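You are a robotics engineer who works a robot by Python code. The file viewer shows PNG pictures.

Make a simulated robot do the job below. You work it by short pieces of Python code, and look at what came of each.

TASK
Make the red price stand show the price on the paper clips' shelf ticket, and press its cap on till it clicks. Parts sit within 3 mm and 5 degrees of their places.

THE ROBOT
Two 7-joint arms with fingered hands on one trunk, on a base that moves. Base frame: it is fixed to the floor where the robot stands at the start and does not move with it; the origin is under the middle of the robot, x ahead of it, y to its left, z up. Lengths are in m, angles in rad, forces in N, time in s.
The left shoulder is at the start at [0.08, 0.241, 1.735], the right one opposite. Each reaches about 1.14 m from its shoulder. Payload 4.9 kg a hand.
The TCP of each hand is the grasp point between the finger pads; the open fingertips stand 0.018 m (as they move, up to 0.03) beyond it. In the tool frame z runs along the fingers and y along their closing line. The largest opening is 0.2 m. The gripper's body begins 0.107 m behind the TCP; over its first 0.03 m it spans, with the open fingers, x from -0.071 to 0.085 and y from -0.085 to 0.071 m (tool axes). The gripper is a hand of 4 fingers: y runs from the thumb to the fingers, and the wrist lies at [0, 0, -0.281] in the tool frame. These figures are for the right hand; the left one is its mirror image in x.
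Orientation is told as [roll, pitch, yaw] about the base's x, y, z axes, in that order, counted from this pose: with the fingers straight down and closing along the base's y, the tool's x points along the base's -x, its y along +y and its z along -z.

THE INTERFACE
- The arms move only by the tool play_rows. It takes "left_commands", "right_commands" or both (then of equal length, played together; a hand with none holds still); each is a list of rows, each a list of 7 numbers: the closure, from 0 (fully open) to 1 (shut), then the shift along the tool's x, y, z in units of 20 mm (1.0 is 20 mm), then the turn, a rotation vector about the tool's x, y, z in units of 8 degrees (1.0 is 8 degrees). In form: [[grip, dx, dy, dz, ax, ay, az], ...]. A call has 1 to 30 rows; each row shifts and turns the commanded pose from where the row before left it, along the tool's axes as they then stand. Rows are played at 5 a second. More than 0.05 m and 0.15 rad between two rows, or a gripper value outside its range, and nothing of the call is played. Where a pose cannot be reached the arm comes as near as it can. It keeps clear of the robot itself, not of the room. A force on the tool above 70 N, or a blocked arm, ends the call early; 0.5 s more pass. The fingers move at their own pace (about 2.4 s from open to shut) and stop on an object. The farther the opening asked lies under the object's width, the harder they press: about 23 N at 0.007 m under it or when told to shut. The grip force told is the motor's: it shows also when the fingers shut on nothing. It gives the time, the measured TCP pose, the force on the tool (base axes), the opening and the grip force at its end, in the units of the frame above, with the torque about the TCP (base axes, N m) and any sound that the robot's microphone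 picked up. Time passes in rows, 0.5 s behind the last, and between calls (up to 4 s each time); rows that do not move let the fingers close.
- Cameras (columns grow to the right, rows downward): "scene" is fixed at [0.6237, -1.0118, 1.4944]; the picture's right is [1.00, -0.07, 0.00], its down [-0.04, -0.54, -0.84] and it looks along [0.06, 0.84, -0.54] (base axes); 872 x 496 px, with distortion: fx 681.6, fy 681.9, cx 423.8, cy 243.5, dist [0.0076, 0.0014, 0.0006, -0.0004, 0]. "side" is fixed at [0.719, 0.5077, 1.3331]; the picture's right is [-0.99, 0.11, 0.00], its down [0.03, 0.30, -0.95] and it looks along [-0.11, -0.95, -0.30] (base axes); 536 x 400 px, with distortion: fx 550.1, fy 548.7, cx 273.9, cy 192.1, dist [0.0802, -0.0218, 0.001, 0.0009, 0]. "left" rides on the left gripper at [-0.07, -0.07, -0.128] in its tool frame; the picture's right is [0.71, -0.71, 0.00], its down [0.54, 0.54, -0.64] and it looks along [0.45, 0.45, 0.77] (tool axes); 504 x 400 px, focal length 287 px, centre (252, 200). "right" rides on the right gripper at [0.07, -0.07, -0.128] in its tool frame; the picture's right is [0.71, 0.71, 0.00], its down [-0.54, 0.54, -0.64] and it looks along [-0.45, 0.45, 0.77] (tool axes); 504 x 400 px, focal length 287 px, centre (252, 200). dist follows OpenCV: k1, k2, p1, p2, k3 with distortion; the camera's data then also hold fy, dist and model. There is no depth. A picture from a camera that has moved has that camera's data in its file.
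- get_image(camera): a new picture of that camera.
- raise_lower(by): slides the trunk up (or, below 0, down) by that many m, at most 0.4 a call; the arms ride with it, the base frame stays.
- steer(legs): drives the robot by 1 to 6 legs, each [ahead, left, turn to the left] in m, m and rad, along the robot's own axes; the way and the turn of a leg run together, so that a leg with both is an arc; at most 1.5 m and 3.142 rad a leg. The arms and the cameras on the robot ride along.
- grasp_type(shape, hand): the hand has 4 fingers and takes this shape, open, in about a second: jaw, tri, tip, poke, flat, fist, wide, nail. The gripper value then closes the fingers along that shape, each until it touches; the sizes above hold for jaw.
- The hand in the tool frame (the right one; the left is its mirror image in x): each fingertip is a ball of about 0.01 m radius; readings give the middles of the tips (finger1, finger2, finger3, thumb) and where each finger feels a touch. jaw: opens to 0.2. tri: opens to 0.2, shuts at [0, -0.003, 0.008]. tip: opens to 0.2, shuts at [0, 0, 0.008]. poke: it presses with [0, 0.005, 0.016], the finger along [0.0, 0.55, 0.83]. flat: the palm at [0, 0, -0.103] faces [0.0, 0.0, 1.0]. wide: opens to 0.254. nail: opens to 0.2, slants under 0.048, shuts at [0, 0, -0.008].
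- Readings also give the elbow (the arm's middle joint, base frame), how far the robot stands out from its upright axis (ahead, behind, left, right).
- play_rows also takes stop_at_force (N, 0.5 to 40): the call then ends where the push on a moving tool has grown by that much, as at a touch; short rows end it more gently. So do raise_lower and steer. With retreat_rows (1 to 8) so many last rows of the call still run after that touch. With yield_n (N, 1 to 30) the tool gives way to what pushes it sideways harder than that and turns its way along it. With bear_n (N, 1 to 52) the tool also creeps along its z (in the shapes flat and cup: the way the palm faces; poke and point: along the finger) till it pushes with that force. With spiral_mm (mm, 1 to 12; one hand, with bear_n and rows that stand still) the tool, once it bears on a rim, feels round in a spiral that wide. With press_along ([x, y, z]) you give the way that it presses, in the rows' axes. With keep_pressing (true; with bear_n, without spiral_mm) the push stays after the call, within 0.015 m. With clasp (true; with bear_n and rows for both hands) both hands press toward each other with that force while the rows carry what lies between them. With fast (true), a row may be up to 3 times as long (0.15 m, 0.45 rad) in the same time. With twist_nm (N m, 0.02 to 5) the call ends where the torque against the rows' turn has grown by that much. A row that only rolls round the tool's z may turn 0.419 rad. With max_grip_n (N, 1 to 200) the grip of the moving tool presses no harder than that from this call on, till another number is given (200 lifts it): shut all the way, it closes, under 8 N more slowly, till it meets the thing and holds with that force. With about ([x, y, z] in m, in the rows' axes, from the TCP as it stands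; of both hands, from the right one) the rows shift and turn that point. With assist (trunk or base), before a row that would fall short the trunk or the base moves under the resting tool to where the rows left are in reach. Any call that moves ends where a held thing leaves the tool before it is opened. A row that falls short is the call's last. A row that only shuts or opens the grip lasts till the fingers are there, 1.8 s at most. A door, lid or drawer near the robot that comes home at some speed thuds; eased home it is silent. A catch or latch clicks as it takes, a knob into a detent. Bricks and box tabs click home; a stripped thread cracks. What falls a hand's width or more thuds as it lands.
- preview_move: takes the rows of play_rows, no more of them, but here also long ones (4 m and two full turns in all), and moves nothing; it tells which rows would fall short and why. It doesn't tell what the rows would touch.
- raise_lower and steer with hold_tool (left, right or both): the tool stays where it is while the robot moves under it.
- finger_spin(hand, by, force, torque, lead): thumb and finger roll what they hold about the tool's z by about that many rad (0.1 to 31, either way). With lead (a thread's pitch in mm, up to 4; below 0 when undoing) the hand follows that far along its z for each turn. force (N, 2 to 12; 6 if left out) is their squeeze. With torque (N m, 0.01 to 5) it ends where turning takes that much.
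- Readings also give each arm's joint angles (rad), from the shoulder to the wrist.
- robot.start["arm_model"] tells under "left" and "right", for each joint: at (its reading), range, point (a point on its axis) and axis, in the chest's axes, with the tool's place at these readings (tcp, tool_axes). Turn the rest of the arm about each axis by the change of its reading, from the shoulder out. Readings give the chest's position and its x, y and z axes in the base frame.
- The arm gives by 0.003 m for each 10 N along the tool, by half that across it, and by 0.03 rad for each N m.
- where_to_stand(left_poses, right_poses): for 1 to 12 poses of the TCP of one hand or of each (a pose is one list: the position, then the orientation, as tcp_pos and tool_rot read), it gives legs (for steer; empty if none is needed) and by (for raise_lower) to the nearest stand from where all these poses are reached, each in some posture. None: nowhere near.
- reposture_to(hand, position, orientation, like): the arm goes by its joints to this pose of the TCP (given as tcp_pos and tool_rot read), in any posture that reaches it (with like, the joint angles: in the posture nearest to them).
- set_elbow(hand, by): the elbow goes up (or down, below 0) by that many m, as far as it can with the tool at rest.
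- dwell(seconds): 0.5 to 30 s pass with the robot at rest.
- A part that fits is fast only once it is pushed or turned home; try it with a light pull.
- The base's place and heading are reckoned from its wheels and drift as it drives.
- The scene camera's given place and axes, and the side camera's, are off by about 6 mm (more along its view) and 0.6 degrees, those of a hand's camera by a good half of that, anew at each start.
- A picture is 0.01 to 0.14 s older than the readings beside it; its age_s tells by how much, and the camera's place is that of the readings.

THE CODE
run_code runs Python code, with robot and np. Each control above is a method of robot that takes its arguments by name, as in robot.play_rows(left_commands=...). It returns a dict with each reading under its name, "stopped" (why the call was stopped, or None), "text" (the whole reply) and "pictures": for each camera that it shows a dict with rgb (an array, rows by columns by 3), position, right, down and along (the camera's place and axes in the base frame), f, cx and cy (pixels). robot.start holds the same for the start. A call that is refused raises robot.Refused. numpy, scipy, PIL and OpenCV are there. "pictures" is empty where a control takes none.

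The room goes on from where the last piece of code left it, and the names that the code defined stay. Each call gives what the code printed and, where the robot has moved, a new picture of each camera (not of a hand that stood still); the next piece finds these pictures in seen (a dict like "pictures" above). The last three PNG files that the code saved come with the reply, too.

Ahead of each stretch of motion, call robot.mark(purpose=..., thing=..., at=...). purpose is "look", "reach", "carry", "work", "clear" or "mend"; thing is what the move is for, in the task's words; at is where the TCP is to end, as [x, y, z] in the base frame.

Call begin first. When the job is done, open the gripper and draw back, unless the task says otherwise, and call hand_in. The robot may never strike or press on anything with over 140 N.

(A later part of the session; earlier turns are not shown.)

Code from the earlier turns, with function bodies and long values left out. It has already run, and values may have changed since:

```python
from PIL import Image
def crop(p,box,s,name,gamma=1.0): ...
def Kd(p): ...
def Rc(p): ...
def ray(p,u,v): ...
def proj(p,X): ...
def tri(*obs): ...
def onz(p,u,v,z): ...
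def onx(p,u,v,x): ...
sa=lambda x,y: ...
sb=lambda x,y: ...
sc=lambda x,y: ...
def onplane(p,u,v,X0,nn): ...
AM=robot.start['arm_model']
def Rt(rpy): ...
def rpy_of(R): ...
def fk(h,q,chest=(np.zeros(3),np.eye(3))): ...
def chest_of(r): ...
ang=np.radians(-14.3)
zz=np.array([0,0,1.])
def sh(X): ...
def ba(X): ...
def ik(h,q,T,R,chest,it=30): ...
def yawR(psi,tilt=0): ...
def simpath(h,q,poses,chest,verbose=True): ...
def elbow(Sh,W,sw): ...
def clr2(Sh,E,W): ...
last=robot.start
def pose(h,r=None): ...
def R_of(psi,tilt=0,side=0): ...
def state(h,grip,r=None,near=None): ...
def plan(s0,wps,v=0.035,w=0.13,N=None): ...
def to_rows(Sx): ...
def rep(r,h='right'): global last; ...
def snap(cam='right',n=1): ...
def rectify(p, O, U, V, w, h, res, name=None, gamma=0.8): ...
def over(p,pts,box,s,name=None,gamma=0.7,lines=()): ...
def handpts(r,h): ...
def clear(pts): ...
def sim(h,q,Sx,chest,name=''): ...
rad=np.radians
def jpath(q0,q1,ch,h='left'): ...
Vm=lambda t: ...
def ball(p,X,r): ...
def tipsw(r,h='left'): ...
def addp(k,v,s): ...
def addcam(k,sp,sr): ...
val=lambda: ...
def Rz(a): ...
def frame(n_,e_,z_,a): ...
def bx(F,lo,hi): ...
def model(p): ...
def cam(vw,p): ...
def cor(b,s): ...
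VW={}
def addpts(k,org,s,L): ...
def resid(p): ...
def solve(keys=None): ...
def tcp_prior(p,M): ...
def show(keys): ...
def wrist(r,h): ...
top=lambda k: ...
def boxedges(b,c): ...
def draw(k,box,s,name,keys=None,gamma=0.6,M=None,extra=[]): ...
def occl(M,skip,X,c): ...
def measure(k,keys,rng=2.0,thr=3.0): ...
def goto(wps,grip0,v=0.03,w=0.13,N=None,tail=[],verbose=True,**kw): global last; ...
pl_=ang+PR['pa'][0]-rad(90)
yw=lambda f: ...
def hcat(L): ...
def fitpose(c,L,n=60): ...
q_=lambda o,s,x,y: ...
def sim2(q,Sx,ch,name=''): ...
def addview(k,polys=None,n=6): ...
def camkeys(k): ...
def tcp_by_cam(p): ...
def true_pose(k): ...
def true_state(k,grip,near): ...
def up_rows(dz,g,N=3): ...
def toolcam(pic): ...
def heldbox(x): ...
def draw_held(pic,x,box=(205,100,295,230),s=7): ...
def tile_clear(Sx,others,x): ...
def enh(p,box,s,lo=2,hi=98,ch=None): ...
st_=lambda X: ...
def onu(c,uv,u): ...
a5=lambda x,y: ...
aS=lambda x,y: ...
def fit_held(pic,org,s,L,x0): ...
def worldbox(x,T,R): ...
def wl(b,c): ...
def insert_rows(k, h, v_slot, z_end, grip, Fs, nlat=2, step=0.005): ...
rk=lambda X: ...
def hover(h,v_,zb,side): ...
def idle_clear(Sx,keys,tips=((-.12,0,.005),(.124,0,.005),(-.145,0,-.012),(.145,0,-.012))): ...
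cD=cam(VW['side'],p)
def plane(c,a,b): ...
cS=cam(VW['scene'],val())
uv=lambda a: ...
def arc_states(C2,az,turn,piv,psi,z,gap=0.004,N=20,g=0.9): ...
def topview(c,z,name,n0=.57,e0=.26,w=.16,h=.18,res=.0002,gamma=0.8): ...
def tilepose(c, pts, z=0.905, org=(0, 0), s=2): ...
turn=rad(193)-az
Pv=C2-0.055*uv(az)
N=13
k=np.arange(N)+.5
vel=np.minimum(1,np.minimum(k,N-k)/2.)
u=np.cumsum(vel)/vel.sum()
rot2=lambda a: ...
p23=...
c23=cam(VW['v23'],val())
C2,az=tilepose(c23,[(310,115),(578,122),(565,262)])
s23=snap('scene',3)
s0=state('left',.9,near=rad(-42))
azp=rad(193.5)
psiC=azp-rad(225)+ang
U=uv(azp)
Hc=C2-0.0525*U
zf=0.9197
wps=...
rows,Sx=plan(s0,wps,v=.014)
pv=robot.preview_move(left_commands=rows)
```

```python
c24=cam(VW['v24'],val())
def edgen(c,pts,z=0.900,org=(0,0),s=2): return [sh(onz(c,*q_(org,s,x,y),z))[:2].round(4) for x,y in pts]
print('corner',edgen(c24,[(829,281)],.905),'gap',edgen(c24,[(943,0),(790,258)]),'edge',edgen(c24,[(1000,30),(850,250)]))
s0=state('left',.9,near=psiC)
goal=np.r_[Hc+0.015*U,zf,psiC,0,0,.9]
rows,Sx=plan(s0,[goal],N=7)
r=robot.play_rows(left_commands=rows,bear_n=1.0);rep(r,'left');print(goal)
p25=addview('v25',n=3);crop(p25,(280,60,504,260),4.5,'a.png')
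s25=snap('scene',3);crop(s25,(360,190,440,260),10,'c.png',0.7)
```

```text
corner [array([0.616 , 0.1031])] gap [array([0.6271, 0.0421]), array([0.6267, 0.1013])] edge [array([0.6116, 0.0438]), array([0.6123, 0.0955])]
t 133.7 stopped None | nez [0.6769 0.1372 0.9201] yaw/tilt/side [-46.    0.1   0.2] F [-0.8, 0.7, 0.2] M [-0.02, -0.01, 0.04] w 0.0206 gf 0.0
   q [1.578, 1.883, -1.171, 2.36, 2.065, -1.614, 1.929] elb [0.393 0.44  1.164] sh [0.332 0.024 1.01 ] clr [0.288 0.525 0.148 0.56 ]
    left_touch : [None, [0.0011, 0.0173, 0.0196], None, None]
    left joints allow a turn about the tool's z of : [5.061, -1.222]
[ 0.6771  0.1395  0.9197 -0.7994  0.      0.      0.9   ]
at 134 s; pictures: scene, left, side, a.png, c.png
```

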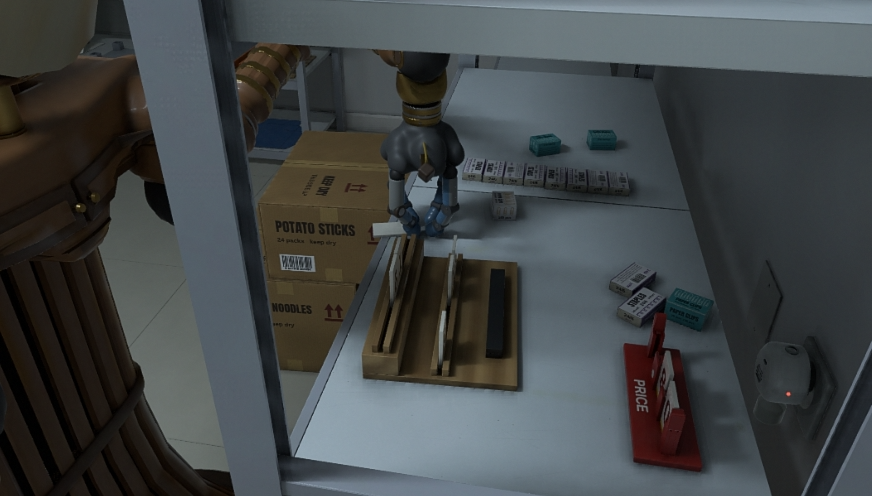

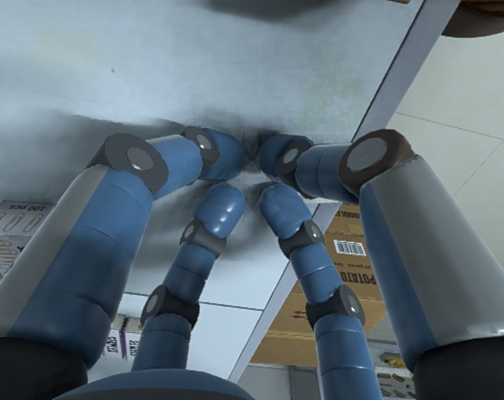

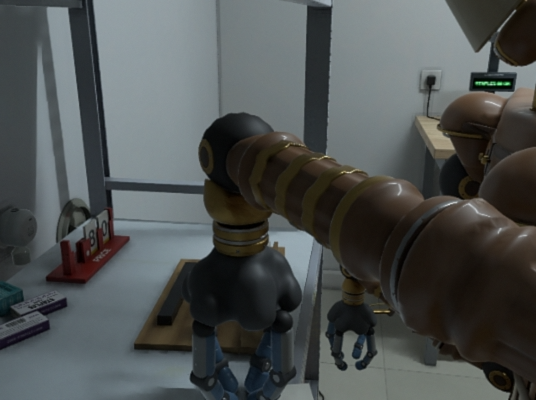

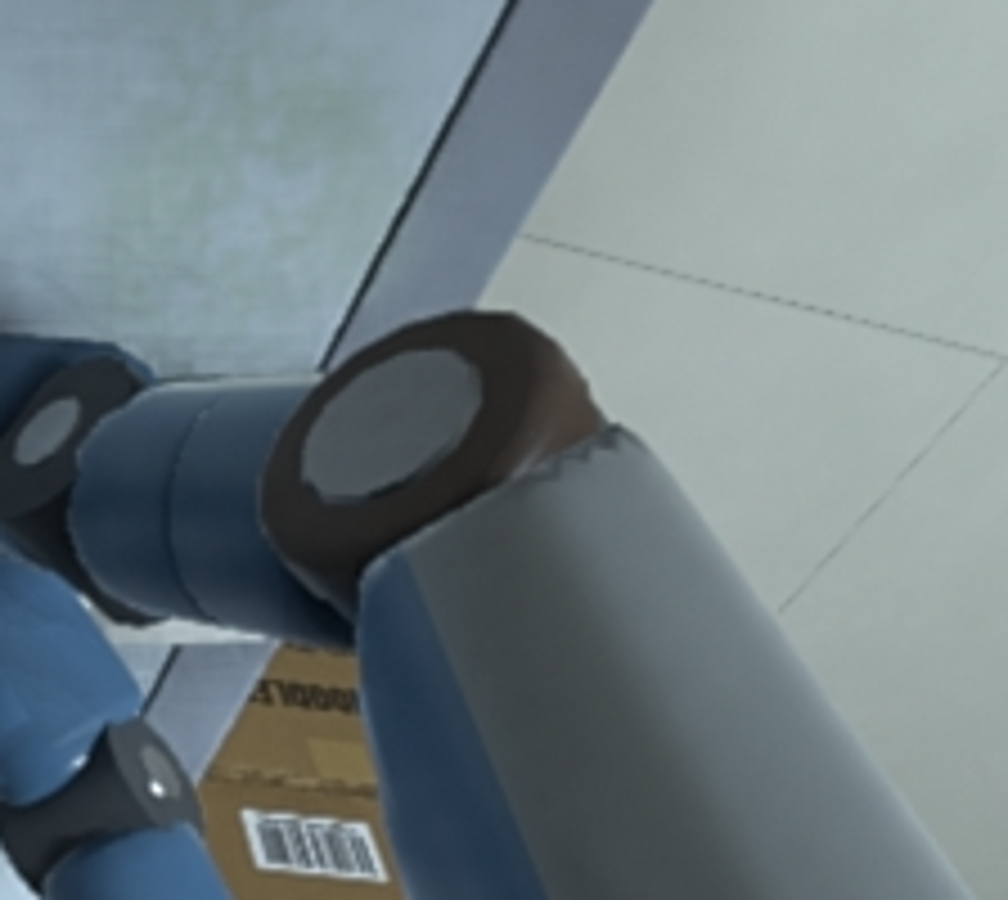

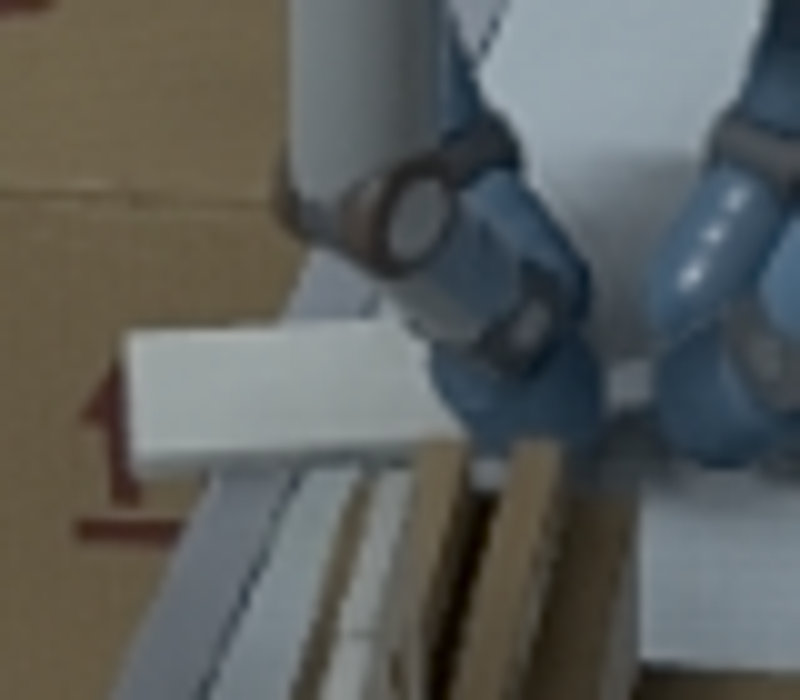

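```python
def sc(pts,z,org=(360,190),s=10): return np.array([sh(onz(cS,*q_(org,s,x,y),z))[:2] for x,y in pts]).round(4)
for z in (0.905,0.9075,0.910):
    print(z,'before',sc([(228,452),(579,436)],z).tolist(),'now',sc([(131,461),(125,334),(400,444),(390,320)],z).tolist(),'edge',sc([(212,478),(110,700),(280,315)],z-.005).tolist(),'gap',sc([(300,470),(178,700)],z-.005).tolist())
c25=cam(VW['v25'],val())
print('gap',edgen(c25,[(515,0),(322,368),(178,648)],org=(280,60),s=4.5),'edge',edgen(c25,[(655,0),(478,300),(282,648)],org=(280,60),s=4.5))
print('far side',edgen(c25,[(130,645),(280,642)],.905,org=(280,60),s=4.5),'near side',edgen(c25,[(160,378),(315,376)],.905,org=(280,60),s=4.5))
```

```text
0.905 before [[0.6142, 0.1099], [0.6706, 0.1246]] now [[0.599, 0.1044], [0.5881, 0.1446], [0.6418, 0.1171], [0.6317, 0.1567]] edge [[0.6114, 0.1093], [0.6108, 0.0415], [0.6107, 0.1636]] gap [[0.6253, 0.1142], [0.6214, 0.0433]]
0.9075 before [[0.6152, 0.1059], [0.6714, 0.1205]] now [[0.6001, 0.1005], [0.5892, 0.1404], [0.6427, 0.1131], [0.6326, 0.1525]] edge [[0.6124, 0.1054], [0.6118, 0.0379], [0.6117, 0.1594]] gap [[0.6262, 0.1102], [0.6224, 0.0396]]
0.91 before [[0.6162, 0.1019], [0.6722, 0.1165]] now [[0.6012, 0.0965], [0.5904, 0.1363], [0.6436, 0.1091], [0.6336, 0.1484]] edge [[0.6134, 0.1014], [0.6129, 0.0342], [0.6128, 0.1552]] gap [[0.6272, 0.1063], [0.6234, 0.036]]
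gap [array([0.6261, 0.0633]), array([0.6264, 0.1069]), array([0.6263, 0.1543])] edge [array([0.6121, 0.0599]), array([0.6123, 0.0942]), array([0.6114, 0.1508])]
far side [array([0.6356, 0.1515]), array([0.6152, 0.146 ])] near side [array([0.6472, 0.1104]), array([0.6292, 0.1058])]
at 134 s; pictures: none, as the robot has not moved
```

```python
s0=state('left',.9,near=psiC)
Sx=np.array([s0]+[s0+np.r_[a*0.0062*uv(rad(193)),0,0,0,0,0] for a in (.2,.5,.8,1)])
r=robot.play_rows(left_commands=to_rows(Sx));rep(r,'left')
s26=snap('scene',3);crop(s26,(360,190,440,260),10,'c.png',0.7)
```

```text
t 135.0 stopped None | nez [0.6706 0.1365 0.9203] yaw/tilt/side [-46.    0.1   0.2] F [-0.2, -0.6, 2.8] M [0.0, 0.03, 0.01] w 0.02 gf 0.2
   q [1.587, 1.881, -1.164, 2.374, 2.07, -1.613, 1.934] elb [0.388 0.438 1.165] sh [0.332 0.024 1.01 ] clr [0.291 0.525 0.148 0.559]
    left_touch : [None, None, None, [-0.0005, -0.0199, 0.0186]]
    left joints allow a turn about the tool's z of : [5.061, -1.222]
at 135 s; pictures: scene, left, side, c.png
```

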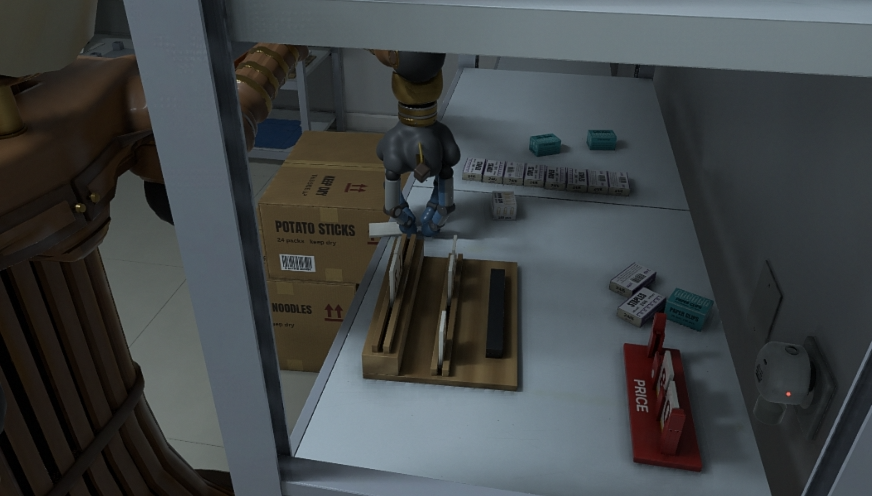

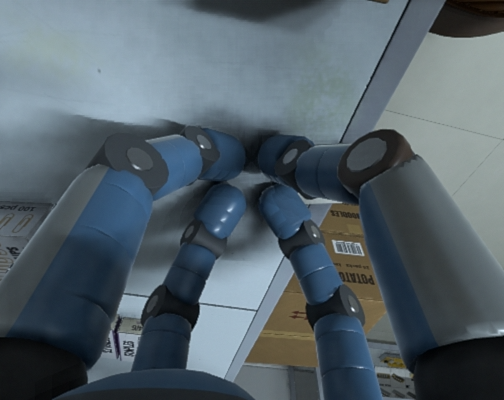

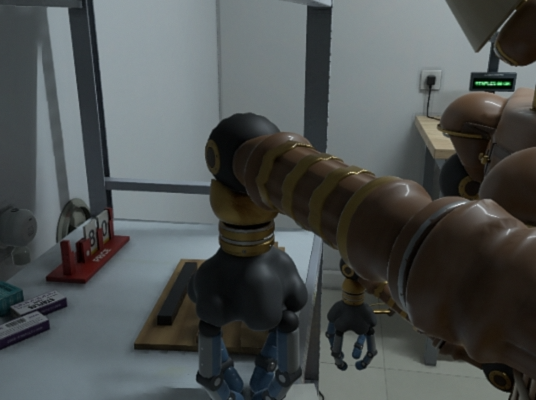

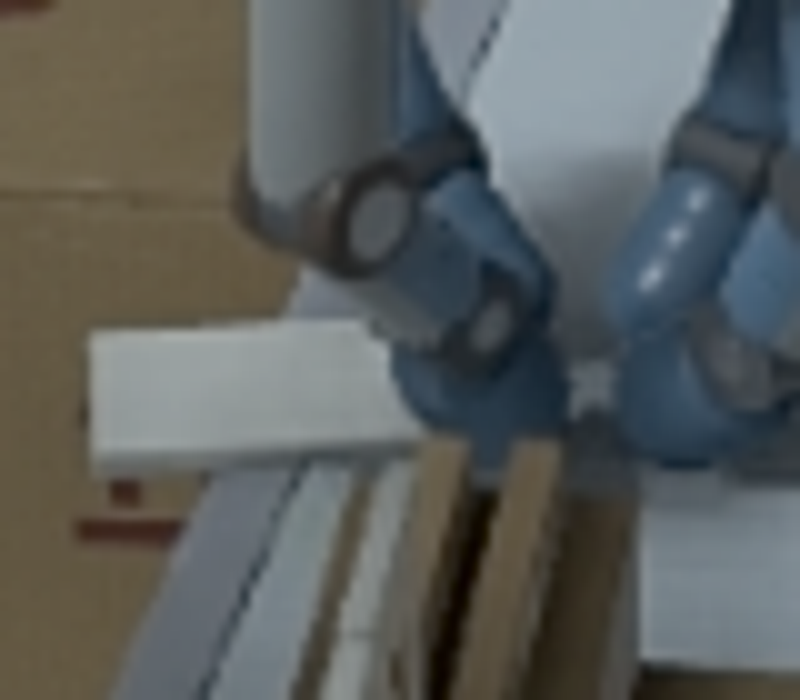

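```python
print(sc([(92,457),(90,335),(400,437),(360,320)],0.9075))
s0=state('left',.9,near=psiC)
Sx=np.array([s0]+[s0+np.r_[-a*0.003*uv(rad(193)),a*.0006,0,0,0,0] for a in (.5,1)])
r=robot.play_rows(left_commands=to_rows(Sx));rep(r,'left')
s27=snap('scene',3);crop(s27,(360,190,440,260),10,'c.png',0.7)
d27=snap('side',3);crop(d27,(200,330,380,400),5,'b.png',0.7)
```

```text
[[0.5934 0.1006]
 [0.5834 0.1391]
 [0.6422 0.1153]
 [0.6276 0.1517]]
t 135.9 stopped None | nez [0.6744 0.1374 0.9202] yaw/tilt/side [-46.    0.1   0.1] F [-0.7, -0.1, 0.4] M [-0.02, 0.03, 0.0] w 0.0202 gf 0.1
   q [1.58, 1.883, -1.168, 2.363, 2.068, -1.616, 1.93] elb [0.392 0.438 1.164] sh [0.332 0.024 1.01 ] clr [0.289 0.525 0.147 0.56 ]
    left_touch : [None, None, None, [-0.0004, -0.0213, 0.0192]]
    left joints allow a turn about the tool's z of : [5.061, -1.222]
at 136 s; pictures: scene, left, side, c.png, b.png
```

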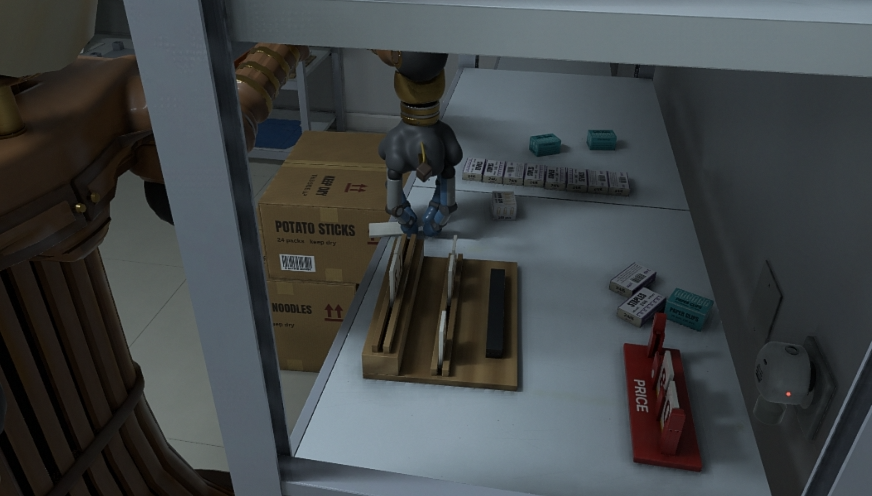

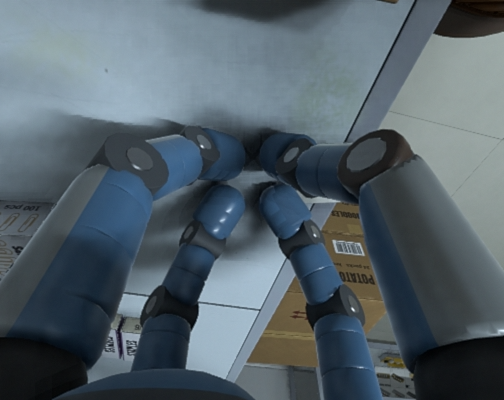

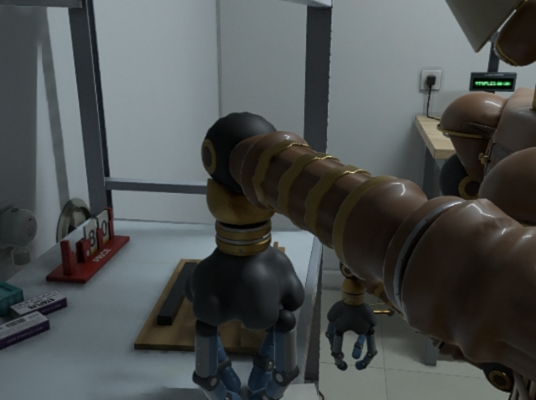

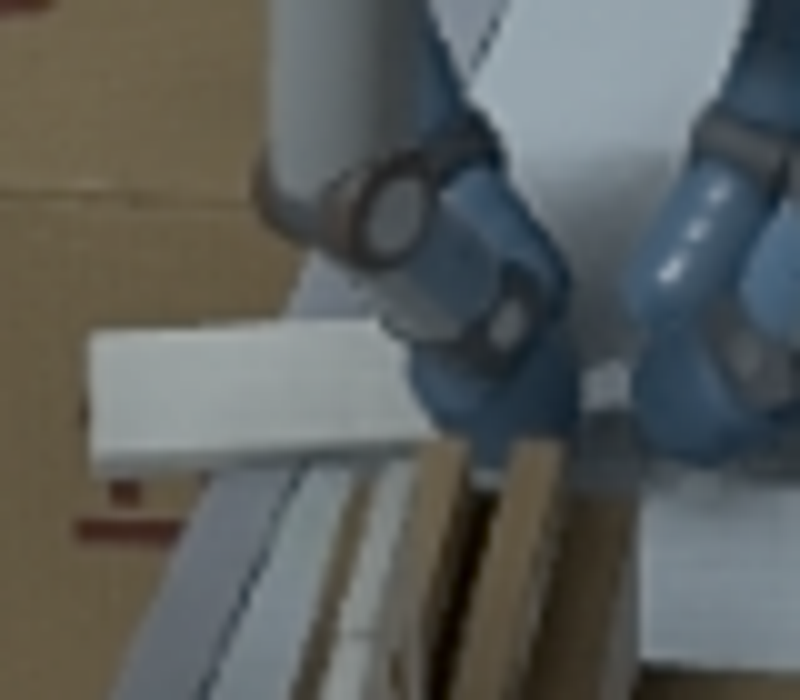

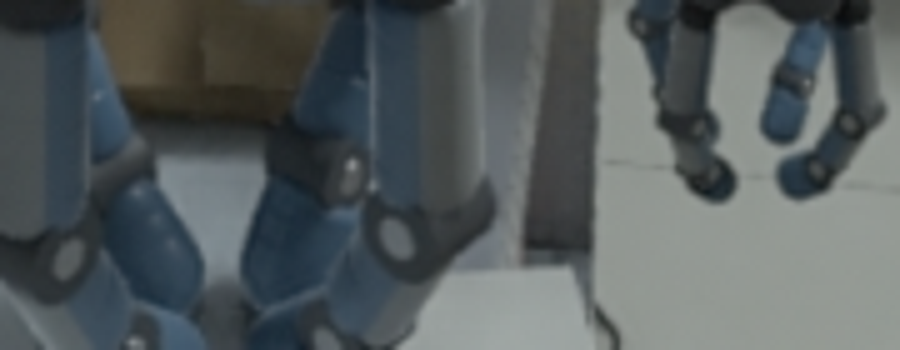

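```python
ch0=chest_of(last);print(ch0)
rg=np.array(AM['left']['range']);rng=np.random.default_rng(0)
Tg=ba([0.5925,0.123,0.9025]);Rg=R_of(pl_,np.pi/2,0)
print('tool axes in shelf',sh(Rg.T).round(2))
def chs(dz=0,dn=0,de=0):
    c=list(ch0);c[0]=np.array(c[0])+ba([dn,de,dz]);return tuple(c)
for dz in (0.1,0.2,0.3,0.4,0.5,0.6):
    sols=[]
    for i in range(40):
        q,e_=ik('left',rng.uniform(rg[:,0],rg[:,1]),Tg,Rg,chs(dz),it=80)
        if e_<1e-3: sols.append(np.r_[q,sh(fk('left',q,chs(dz))[2][3]),np.minimum(q-rg[:,0],rg[:,1]-q).min()])
    sols=np.array(sols);print('dz',dz,len(sols))
    if len(sols):
        for s in sols[np.argsort(-sols[:,-1])][:4]: print('   ',s.round(2))
print(robot.where_to_stand(left_poses=[list(map(float,np.r_[Tg,rpy_of(Rg)]))])['text'])
```

```text
(array([ 0.1834, -0.2682,  1.0104]), array([[ 0.9544,  0.2984,  0.0017],
       [-0.2984,  0.9544,  0.0005],
       [-0.0015, -0.001 ,  1.    ]]))
tool axes in shelf [[-0.  1.  0.]
 [ 0. -0.  1.]
 [ 1.  0. -0.]]
dz 0.1 0
dz 0.2 0
dz 0.3 3
    [ 0.67 -0.97  0.25  2.32  1.97 -0.82 -1.85  0.04 -0.17  1.03  0.18]
    [ 0.54 -1.    0.27  2.32  2.07 -0.72 -1.93  0.01 -0.13  1.04  0.15]
    [ 0.37 -1.04  0.28  2.32 -0.9   0.59  1.07 -0.02 -0.08  1.05  0.11]
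dz 0.4 3
    [ 1.43 -0.78  0.09  2.05  1.67 -1.47 -1.88  0.27 -0.26  1.06  0.37]
    [ 1.24 -0.8   0.13  2.05  1.75 -1.32 -1.9   0.22 -0.24  1.07  0.35]
    [ 0.97 -0.83  0.18  2.05  1.89 -1.11 -1.96  0.14 -0.21  1.08  0.32]
dz 0.5 8
    [ 0.92 -0.72  0.18  1.75 -1.17  1.15  0.98  0.16 -0.17  1.15  0.43]
    [ 0.71 -0.75  0.2   1.75 -1.01  1.01  0.89  0.11 -0.14  1.15  0.4 ]
    [ 0.37 -0.8   0.23  1.75 -0.68  0.82  0.68  0.05 -0.06  1.17  0.35]
    [ 0.29 -0.81  0.23  1.75 -0.57  0.78  0.6   0.04 -0.04  1.17  0.34]
dz 0.6 4
    [ 1.29 -0.54  0.12  1.39  1.77 -1.43 -2.3   0.26 -0.16  1.2   0.57]
    [ 0.47 -0.62  0.23  1.39  2.42 -1.02 -2.55  0.12 -0.06  1.22  0.44]
    [-0.25 -0.72  0.21  1.39  0.18  0.88  0.01  0.08  0.11  1.25  0.43]
    [-1.12 -0.8   0.04  1.39 -1.92 -1.32  2.6   0.22  0.29  1.27  0.35]
legs: []
by: 0.2
at 136 s; pictures: scene, side
```

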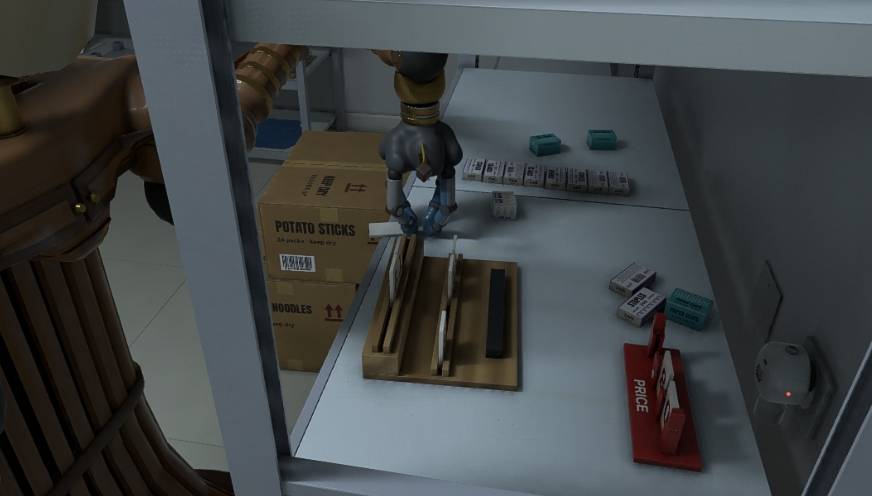

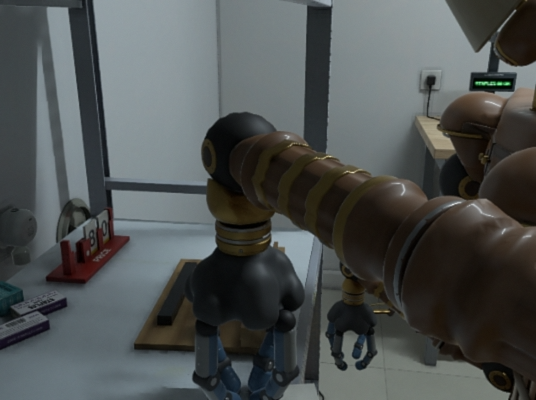

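```python
q0=np.array(last['left_joint angles'])
def simq(q,Sx,ch):
    Q=[];me=0;E=[];mc=np.ones(4)*9
    for s in Sx[1:]:
        q,e_=ik('left',q,ba(s[:3]),R_of(*s[3:6]),ch);me=max(me,e_);Q.append(q);pts=fk('left',q,ch)[2];E.append(sh(pts[3]));mc=np.minimum(mc,clear(pts))
    Q=np.array(Q);mg=np.minimum(Q-rg[:,0],rg[:,1]-Q).min(0)
    return q,me,mg,np.array(E),mc,np.abs(np.diff(Q,axis=0)).max()
sA=state('left',.9,near=psiC);sB=np.r_[0.69,0.14,0.955,psiC,0,0,.9]
qB=simq(q0,plan(sA,[sB])[1],ch0)[0]
for dn,de,dz in [(-.3,0,0),(-.35,0,0),(-.4,0,0),(-.45,0,0),(-.35,.08,0),(-.4,.08,0),(-.3,-.0,0.1),(-.35,0,0.1)]:
    ch=chs(dz,dn,de);s1=sB+np.r_[dn,de,dz,0,0,0,0]
    s2=np.r_[0.545,0.123,0.9025,pl_,np.pi/2,0,.88];s3=s2+np.r_[.047,0,0,0,0,0,0]
    q,me,mg,E,mc,j=simq(qB,plan(s1,[s2,s3],v=.02,w=.08)[1],ch)
    print((dn,de,dz),'q',q.round(2),'err %.3f'%me,'marg',mg.round(2),'elb',E[-1].round(2),'jump %.2f'%j)
    s4=np.r_[0.60,0.125,0.96,pl_,rad(70),0,.99];s5=np.r_[0.68,0.15,1.0,pl_,0,0,.99]
    q,me,mg,E,mc,j=simq(q,plan(s3,[s4,s5],v=.02,w=.08)[1],ch)
    print('      up: q',q.round(2),'err %.3f'%me,'marg',mg.round(2),'elb',E[-1].round(2),'jump %.2f'%j,mc)
```

```text
(-0.3, 0, 0) q [ 0.34  0.04  0.08  2.51  0.47 -1.01 -0.26] err 0.134 marg [0.2  0.25 1.45 0.05 0.76 0.02 1.11] elb [0.09 0.04 0.56] jump 0.26
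      up: q [ 0.91  1.76 -1.18  1.39  1.7  -1.99  0.6 ] err 0.039 marg [0.81 0.4  1.39 0.05 1.16 0.02 2.24] elb [0.35 0.33 1.11] jump 0.45 [0.355 0.6   0.067 0.563]
(-0.35, 0, 0) q [ 0.3   0.12  0.04  2.48  0.34 -1.05 -0.18] err 0.123 marg [0.2  0.25 1.45 0.04 0.76 0.02 1.11] elb [0.07 0.05 0.57] jump 0.25
      up: q [ 0.8   1.77 -1.2   1.19  1.62 -1.99  0.49] err 0.000 marg [0.91 0.4  1.37 0.07 1.24 0.02 2.33] elb [0.33 0.29 1.11] jump 0.39 [0.367 0.618 0.067 0.563]
(-0.4, 0, 0) q [ 0.28  0.2   0.03  2.36  0.3  -1.01 -0.18] err 0.110 marg [0.21 0.25 1.45 0.04 0.77 0.02 1.11] elb [0.06 0.05 0.58] jump 0.26
      up: q [ 0.67  1.79 -1.22  0.94  1.54 -1.98  0.35] err 0.000 marg [1.03 0.38 1.34 0.19 1.32 0.03 2.43] elb [0.31 0.24 1.12] jump 0.38 [0.378 0.629 0.067 0.563]
(-0.45, 0, 0) q [ 0.3   0.28 -0.02  2.23  0.28 -0.96 -0.16] err 0.075 marg [0.21 0.25 1.44 0.02 0.77 0.02 1.11] elb [0.04 0.06 0.59] jump 0.24
      up: q [ 0.45  1.79 -1.13  0.53  1.29 -1.98  0.12] err 0.000 marg [1.13 0.37 1.44 0.32 1.56 0.02 2.54] elb [0.3  0.16 1.13] jump 0.19 [0.385 0.649 0.067 0.563]
(-0.35, 0.08, 0) q [ 0.01  0.09  0.1   2.51  0.07 -1.04 -0.05] err 0.148 marg [0.23 0.25 1.45 0.04 0.76 0.02 1.1 ] elb [0.07 0.1  0.57] jump 0.43
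      up: q [ 0.71  1.77 -1.2   1.23  1.64 -1.98  0.63] err 0.000 marg [1.   0.4  1.36 0.03 1.22 0.02 2.16] elb [0.35 0.34 1.11] jump 0.38 [0.349 0.624 0.067 0.563]
(-0.4, 0.08, 0) q [ 0.02  0.18  0.09  2.39  0.07 -1.   -0.06] err 0.129 marg [0.25 0.25 1.45 0.04 0.76 0.02 1.11] elb [0.05 0.1  0.58] jump 0.33
      up: q [ 0.58  1.77 -1.21  0.99  1.54 -1.99  0.49] err 0.000 marg [1.1  0.39 1.36 0.16 1.32 0.02 2.29] elb [0.33 0.29 1.11] jump 0.42 [0.366 0.635 0.067 0.563]
(-0.3, -0.0, 0.1) q [ 0.31 -0.19  0.08  2.47  0.49 -0.77 -0.35] err 0.148 marg [0.23 0.26 1.44 0.05 0.77 0.02 1.11] elb [-0.01  0.02  0.66] jump 0.42
      up: q [ 0.92  1.55 -1.16  1.52  1.53 -1.98  0.63] err 0.019 marg [0.79 0.61 1.4  0.03 1.33 0.02 2.29] elb [0.35 0.34 1.12] jump 0.39 [0.347 0.616 0.067 0.563]
(-0.35, 0, 0.1) q [ 0.36 -0.08 -0.02  2.37  0.43 -0.77 -0.33] err 0.114 marg [0.19 0.26 1.44 0.02 0.77 0.02 1.11] elb [-0.01  0.02  0.66] jump 0.35
      up: q [ 0.82  1.55 -1.14  1.33  1.44 -1.98  0.53] err 0.000 marg [0.91 0.61 1.42 0.11 1.42 0.02 2.37] elb [0.33 0.31 1.12] jump 0.39 [0.36  0.639 0.067 0.563]
at 136 s; pictures: none, as the robot has not moved
```

```python
def wr(w,psi,tilt,g,side=0): 
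    return np.r_[np.array(w)+0.281*sh(R_of(psi,tilt,side)[:,2]),psi,tilt,side,g]
for dn,de,dz in [(-.36,0.02,0),(-.4,0.02,0),(-.44,0.02,0)]:
    ch=chs(dz,dn,de);s1=sB+np.r_[dn,de,dz,0,0,0,0]
    w1=s1[:3]+[0,0,.281];w2=np.array([0.555-.281,0.123,0.9025])
    wps=[wr(w1+(w2-w1)*a,psiC+(pl_-psiC)*min(1,a*1.3),np.pi/2*a,.88) for a in (.25,.5,.75,1)];s3=wps[-1]+np.r_[.038,0,0,0,0,0,0]
    q,me,mg,E,mc,j=simq(qB,plan(s1,wps+[s3],v=.02,w=.08)[1],ch)
    print((dn,de,dz),'q',q.round(2),'err %.3f'%me,'marg',mg.round(2),'elb',E[-1].round(2),'jump %.2f'%j)
print('counter corner',[sh(onz(cD,435,155,z)).round(2) for z in (.8,.9,1.0)], 'leg foot',sh(onz(cD,432,362,0)).round(2))
pr_=snap('right',2);print(sh(pr_['position']),sh(pr_['along']))
crop(pr_,(0,0,504,400),2,'a.png')
for k in ('left','right'):
    Image.fromarray(robot.start['pictures'][k]['rgb']).save(k+'0.png');print(k,sh(robot.start['pictures'][k]['position']),sh(robot.start['pictures'][k]['along']))
```

```text
(-0.36, 0.02, 0) q [ 1.51  1.14 -1.72  2.46 -0.23 -1.01  1.28] err 0.014 marg [0.28 0.25 0.8  0.02 0.76 0.36 1.11] elb [0.06 0.44 0.82] jump 0.17
(-0.4, 0.02, 0) q [ 1.42  1.27 -1.73  2.37 -0.25 -1.02  1.44] err 0.000 marg [0.33 0.25 0.8  0.07 0.76 0.36 1.11] elb [0.06 0.45 0.87] jump 0.17
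(-0.44, 0.02, 0) q [ 1.35  1.28 -1.7   2.27 -0.24 -0.98  1.45] err 0.000 marg [0.33 0.25 0.84 0.15 0.76 0.36 1.11] elb [0.05 0.44 0.88] jump 0.16
counter corner [array([ 0.21, -1.56,  0.8 ]), array([ 0.28, -1.15,  0.9 ]), array([ 0.35, -0.73,  1.  ])] leg foot [ 0.18 -1.33  0.  ]
[ 0.4313 -0.6799  0.5585] [ 0.635   0.1256 -0.7622]
left [0.6544 0.0912 1.2924] [-0.554   0.3279 -0.7652]
right [ 0.4198 -0.4358  1.2744] [ 0.3282  0.5534 -0.7656]
at 136 s; pictures: a.png, left0.png, right0.png
```

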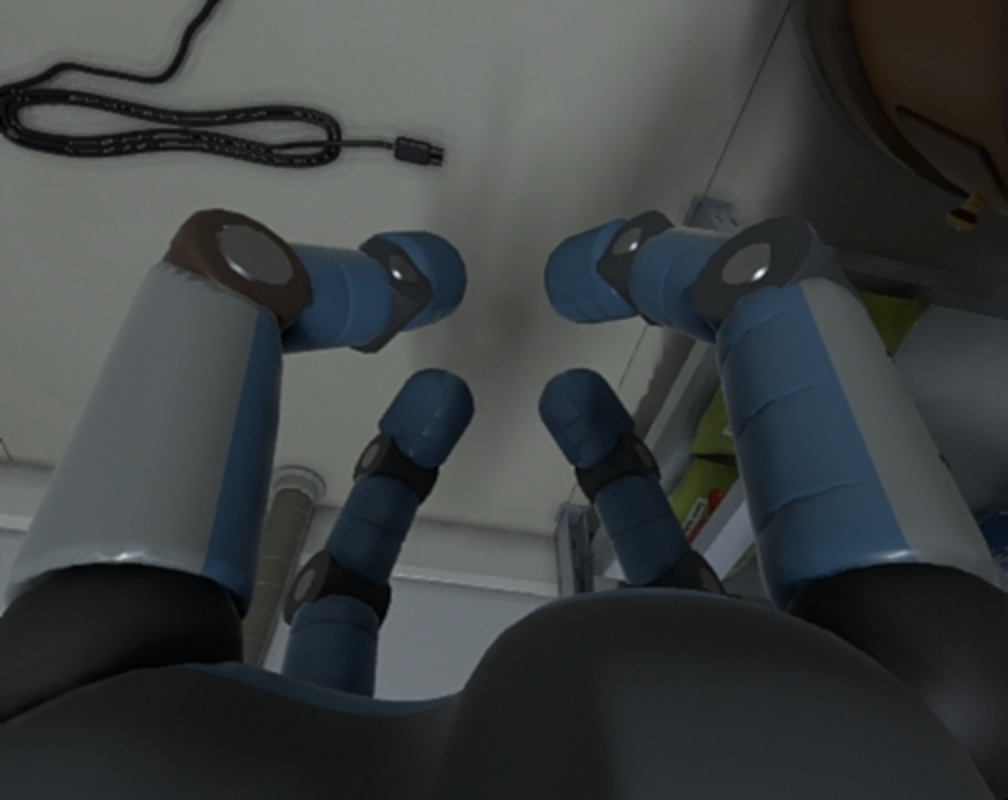

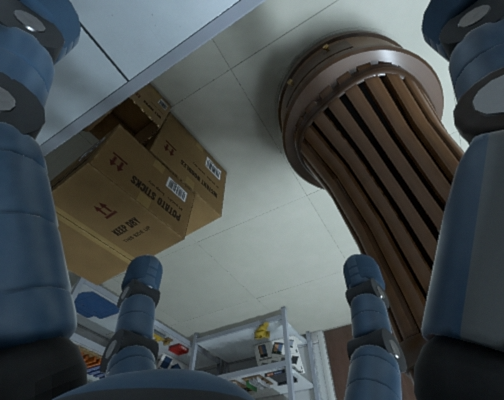

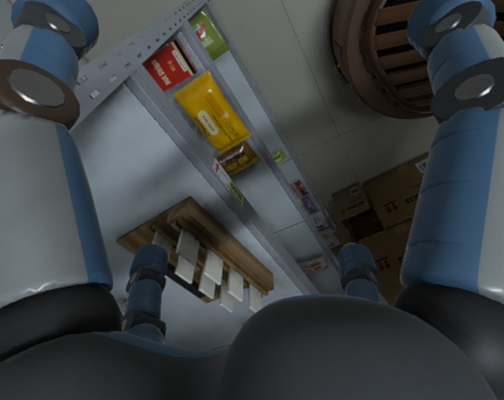

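```python
robot.mark(purpose='mend',thing='fallen digit tile 2',at=[float(x) for x in ba([0.555,0.123,0.9025])])
sA=state('left',.9,near=psiC)
rows,Sx=plan(sA,[np.r_[0.682,0.139,0.930,psiC,0,0,.9],np.r_[0.685,0.14,0.96,psiC,0,0,.9]],N=5)
r=robot.play_rows(left_commands=rows);rep(r,'left')
p28=addview('v28',n=3)
odo0=np.array(last['robot x, y, heading'])
r=robot.steer(legs=[[-0.43,0,0]]);rep(r,'left');print(r['robot x, y, heading'])
r=robot.grasp_type(shape='tip',hand='left');rep(r,'left')
crop(p28,(0,0,504,400),2,'a.png')
```

```text
t 137.2 stopped None | nez [0.6842 0.1398 0.9606] yaw/tilt/side [-45.5   0.    0. ] F [0.0, 0.0, -0.4] M [0.0, 0.01, 0.03] w 0.0214 gf 0.0
   q [1.567, 1.916, -1.107, 2.285, 2.131, -1.669, 1.906] elb [0.396 0.432 1.179] sh [0.332 0.024 1.01 ] clr [0.276 0.525 0.111 0.563]
    left joints allow a turn about the tool's z of : [5.061, -1.222]
t 139.7 stopped None | nez [0.2574 0.164  0.9607] yaw/tilt/side [-45.5   0.3   0.1] F [-0.3, -0.2, 0.3] M [0.0, -0.07, -0.01] w 0.0214 gf 0.0
   q [1.567, 1.916, -1.108, 2.285, 2.129, -1.667, 1.908] elb [-0.031  0.458  1.18 ] sh [-0.096  0.048  1.011] clr [0.668 0.849 0.375 0.688]
[-0.228, -0.1386, -0.312]
t 140.6 stopped None | nez [0.2586 0.163  0.9592] yaw/tilt/side [-45.6   0.    0.1] F [0.2, 0.5, 1.6] M [-0.03, -0.02, 0.0] w 0.1905 gf 0.0
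   q [1.567, 1.916, -1.107, 2.285, 2.131, -1.669, 1.908] elb [-0.031  0.458  1.18 ] sh [-0.093  0.048  1.011] clr [0.665 0.847 0.372 0.687]
at 141 s; pictures: scene, right, left, side, a.png
```

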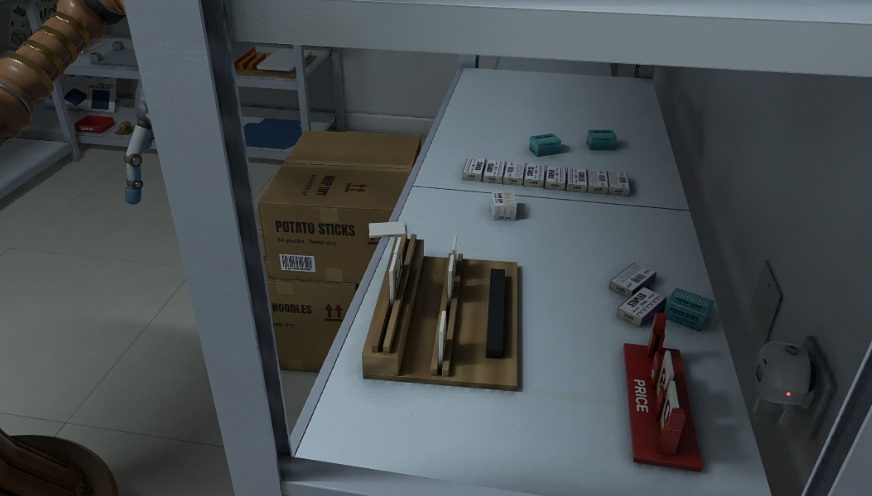

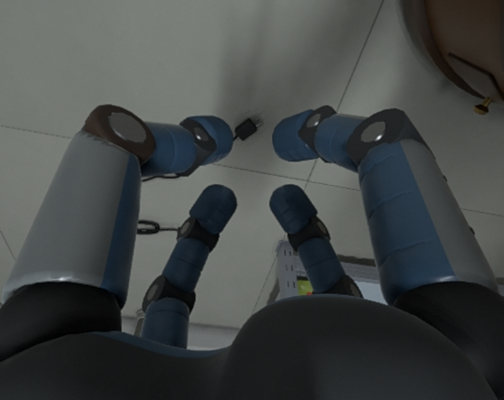

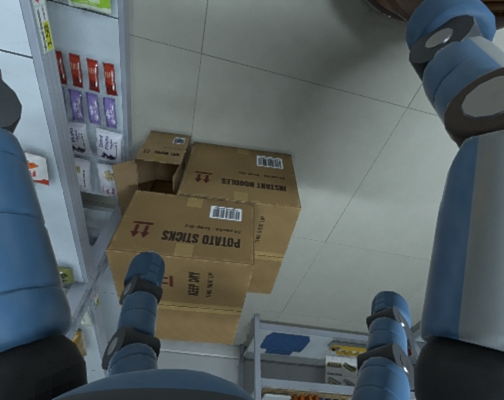

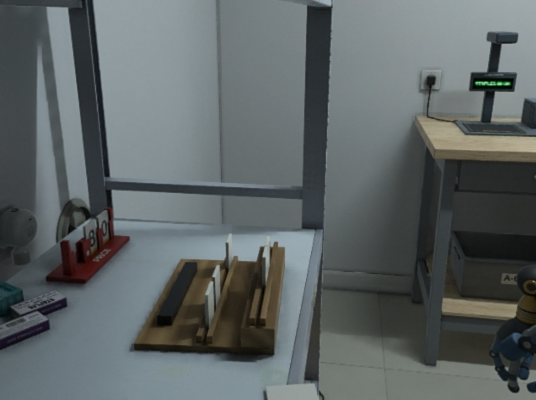

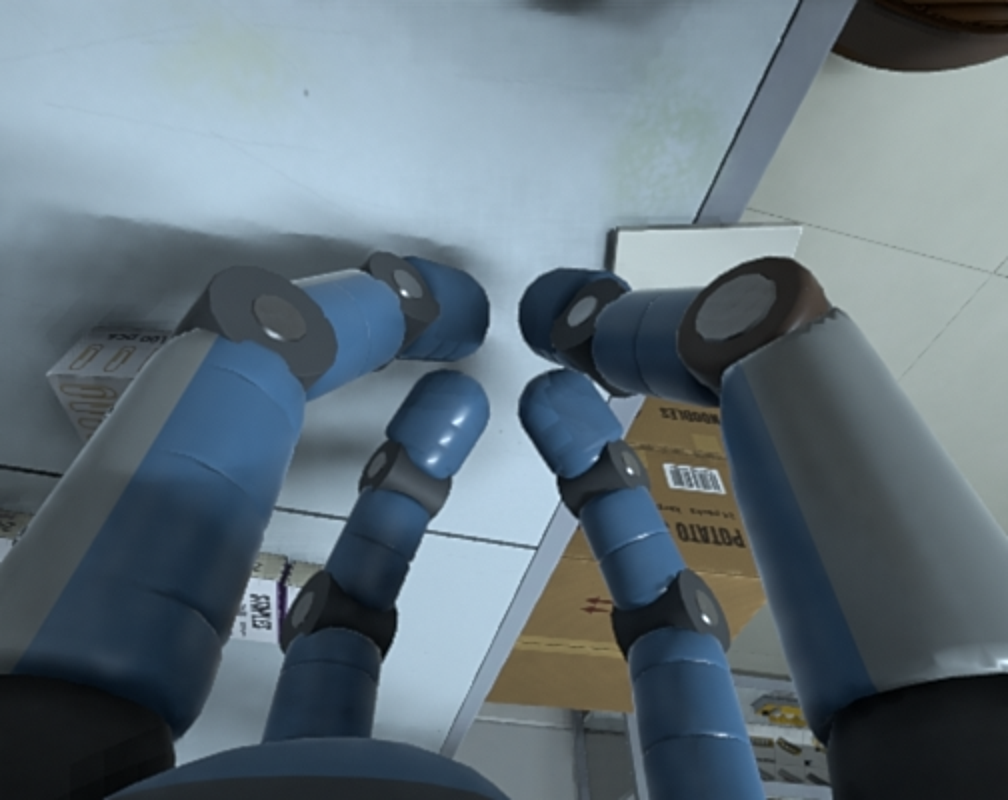

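```python
c28=cam(VW['v28'],val())
C2,az=tilepose(c28,[(617,231),(802,226),(794,256)])
print('gap',edgen(c28,[(802,0),(694,222)]),'edge',edgen(c28,[(857,0),(738,222)]))
s1=state('left',0.05,near=psiC)
w1=s1[:3]+[0,0,.281];w2=np.array([0.54-.281,0.122,0.9025])
wps=[wr(w1+(w2-w1)*a+np.array([.03,0,0])*np.sin(np.pi*a),psiC+(pl_-psiC)*min(1,a*1.3),np.pi/2*a,g) for a,g in ((.25,.3),(.5,.6),(.75,.8),(1,.82))]
rows,Sx=plan(s1,wps,v=.04,w=.135);print(len(rows));print(Sx[::2,:3].round(3))
print(simq(np.array(last['left_joint angles']),Sx,chest_of(last))[:3])
pv=robot.preview_move(left_commands=rows);print(pv['text'])
if 'every row' in pv['text']:
    r=robot.play_rows(left_commands=rows);rep(r,'left');print(r['left_fingertips'])
    p29=snap('left',3);crop(p29,(0,0,504,400),2,'a.png',0.7)
```

```text
[[0.6533 0.1143]
 [0.5956 0.0985]
 [0.5923 0.1085]] len 0.0598 az 195.3 C [0.6192 0.1257]
gap [array([0.6274, 0.0446]), array([0.6281, 0.1072])] edge [array([0.6133, 0.0412]), array([0.6139, 0.1038])]
17
[[0.259 0.163 0.959]
 [0.294 0.16  0.939]
 [0.358 0.155 0.907]
 [0.416 0.15  0.888]
 [0.468 0.145 0.875]
 [0.506 0.14  0.873]
 [0.535 0.135 0.877]
 [0.54  0.129 0.885]
 [0.54  0.123 0.9  ]]
(array([ 1.451 ,  1.2844, -1.766 ,  2.4363, -0.2777, -1.0562,  1.4558]), np.float64(5.848326404190122e-05), array([0.3237, 0.2549, 0.7996, 0.1188, 0.7672, 0.3581, 1.1012]))
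every row is in reach
left fingertips at the last pose, as now bent (base frame): [[0.512, -0.148, 0.904], [0.563, -0.017, 1.013], [0.579, 0.127, 0.905], [0.564, -0.016, 0.796]]
t 144.6 stopped None | nez [0.5401 0.1236 0.906 ] yaw/tilt/side [-104.5   90.     0. ] F [-1.2, 1.2, 0.0] M [-0.03, 0.03, 0.01] w 0.0383 gf 0.1
   q [1.471, 1.264, -1.749, 2.447, -0.262, -1.042, 1.424] elb [0.017 0.458 0.869] sh [-0.093  0.047  1.009] clr [0.766 0.845 0.567 0.651]
    left joints allow a turn about the tool's z of : [2.269, -2.967]
[[-0.1401, 0.0004, -0.0077], [-0.0003, 0.028, 0.0073], [0.1448, 0.0002, -0.0121], [-0.0001, -0.028, 0.0073]]
at 145 s; pictures: scene, left, side, a.png
```

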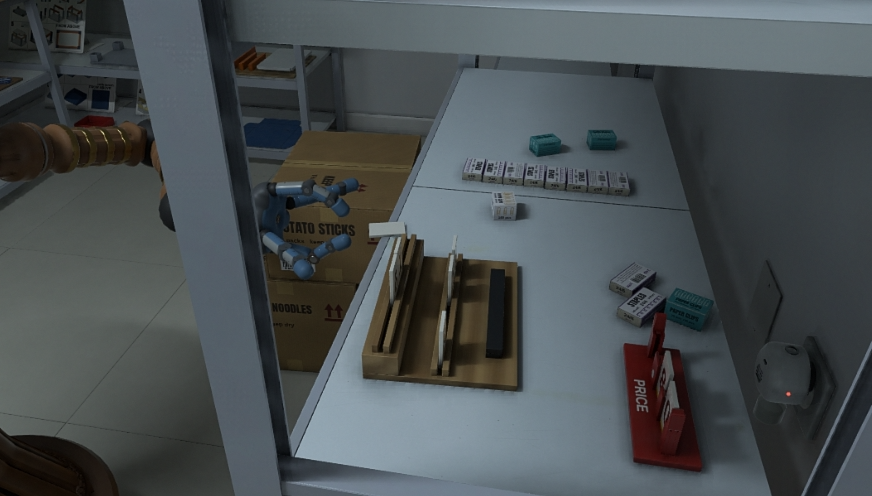

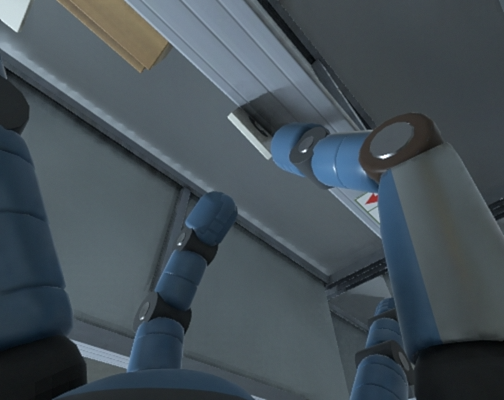

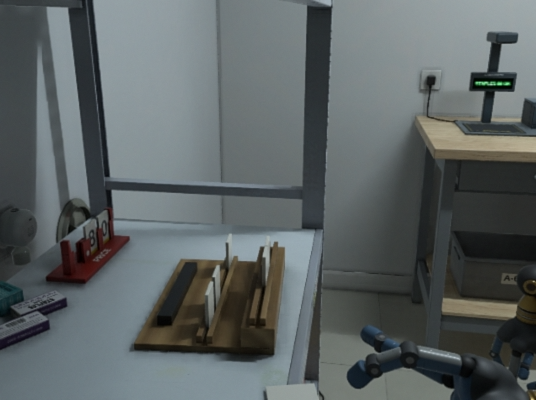

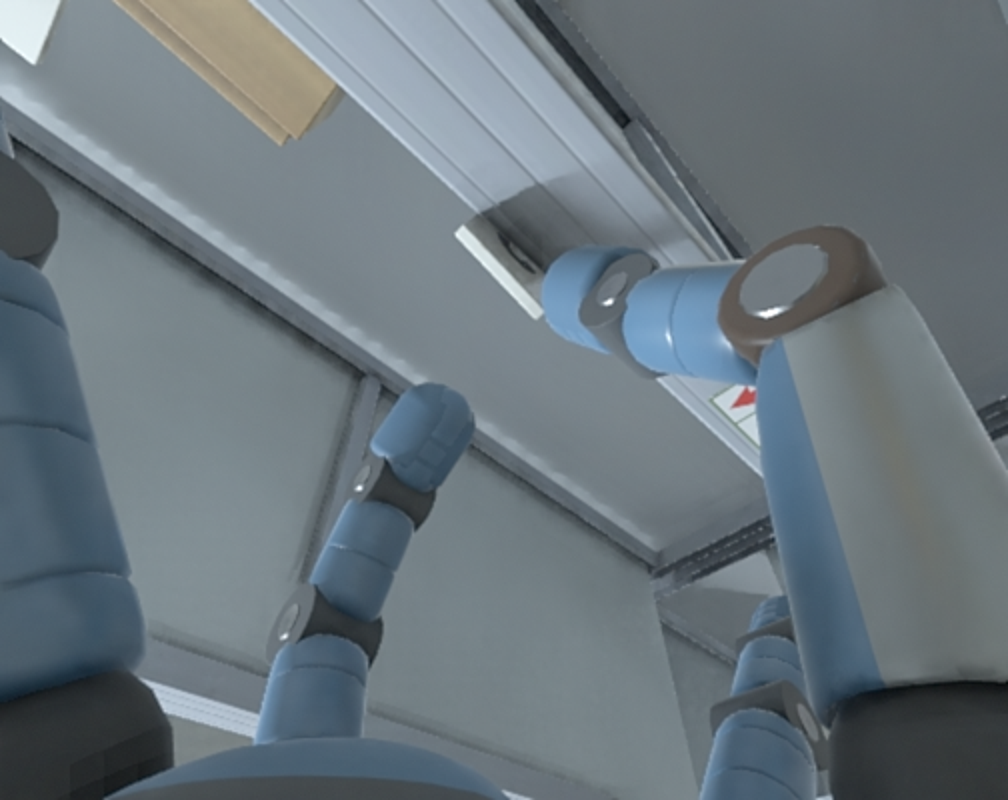

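```python
p29=addview('v29',n=6);s29=snap('scene',4);d29=snap('side',4)
c29=cam(VW['v29'],val())
def tilebox(C,az,z=0.9025):
    U=ba(np.r_[uv(az),0]);return ba(np.r_[C,z]),np.array([np.cross(zz,-U),zz,-U]).T,np.array([.0198,.0025,.03])
C2=np.array([0.6192,0.1257]);az=rad(195.3)
tb=tilebox(C2,az)
L=[np.array([cor(tb,e1),cor(tb,e2)]) for e1,e2,_ in boxedges(tb,c29)]
L+=[np.array([ba([.614,e_,z]) for e_ in (0,.1,.2,.3)]) for z in (.900,)]
I=over(c29,[],(200,70,310,180),8,None,0.6,lines=L);crop(p29,(200,70,310,180),8,'x.png',0.6)
hcat([I,Image.open('x.png')]).save('a.png')
T,R=pose('left');tips=np.array(last['left_fingertips'])@R.T+T
cs_=dict(cS);cs_['rgb']=s29['rgb']
L=[np.array([cor(tb,e1),cor(tb,e2)]) for e1,e2,_ in boxedges(tb,cs_)]
over(cs_,tips,(270,160,430,300),6.5,'b.png',0.6,lines=L)
cd_=dict(cD);cd_['rgb']=d29['rgb']
L=[np.array([cor(tb,e1),cor(tb,e2)]) for e1,e2,_ in boxedges(tb,cd_)]
over(cd_,tips,(250,300,450,400),5,'c.png',0.6,lines=L)
print(sh(tips).round(4))
```

```text
[[ 0.5324 -0.0165  0.906 ]
 [ 0.5474  0.1233  0.934 ]
 [ 0.5279  0.2684  0.9066]
 [ 0.5474  0.1236  0.878 ]]
at 145 s; pictures: a.png, b.png, c.png
```

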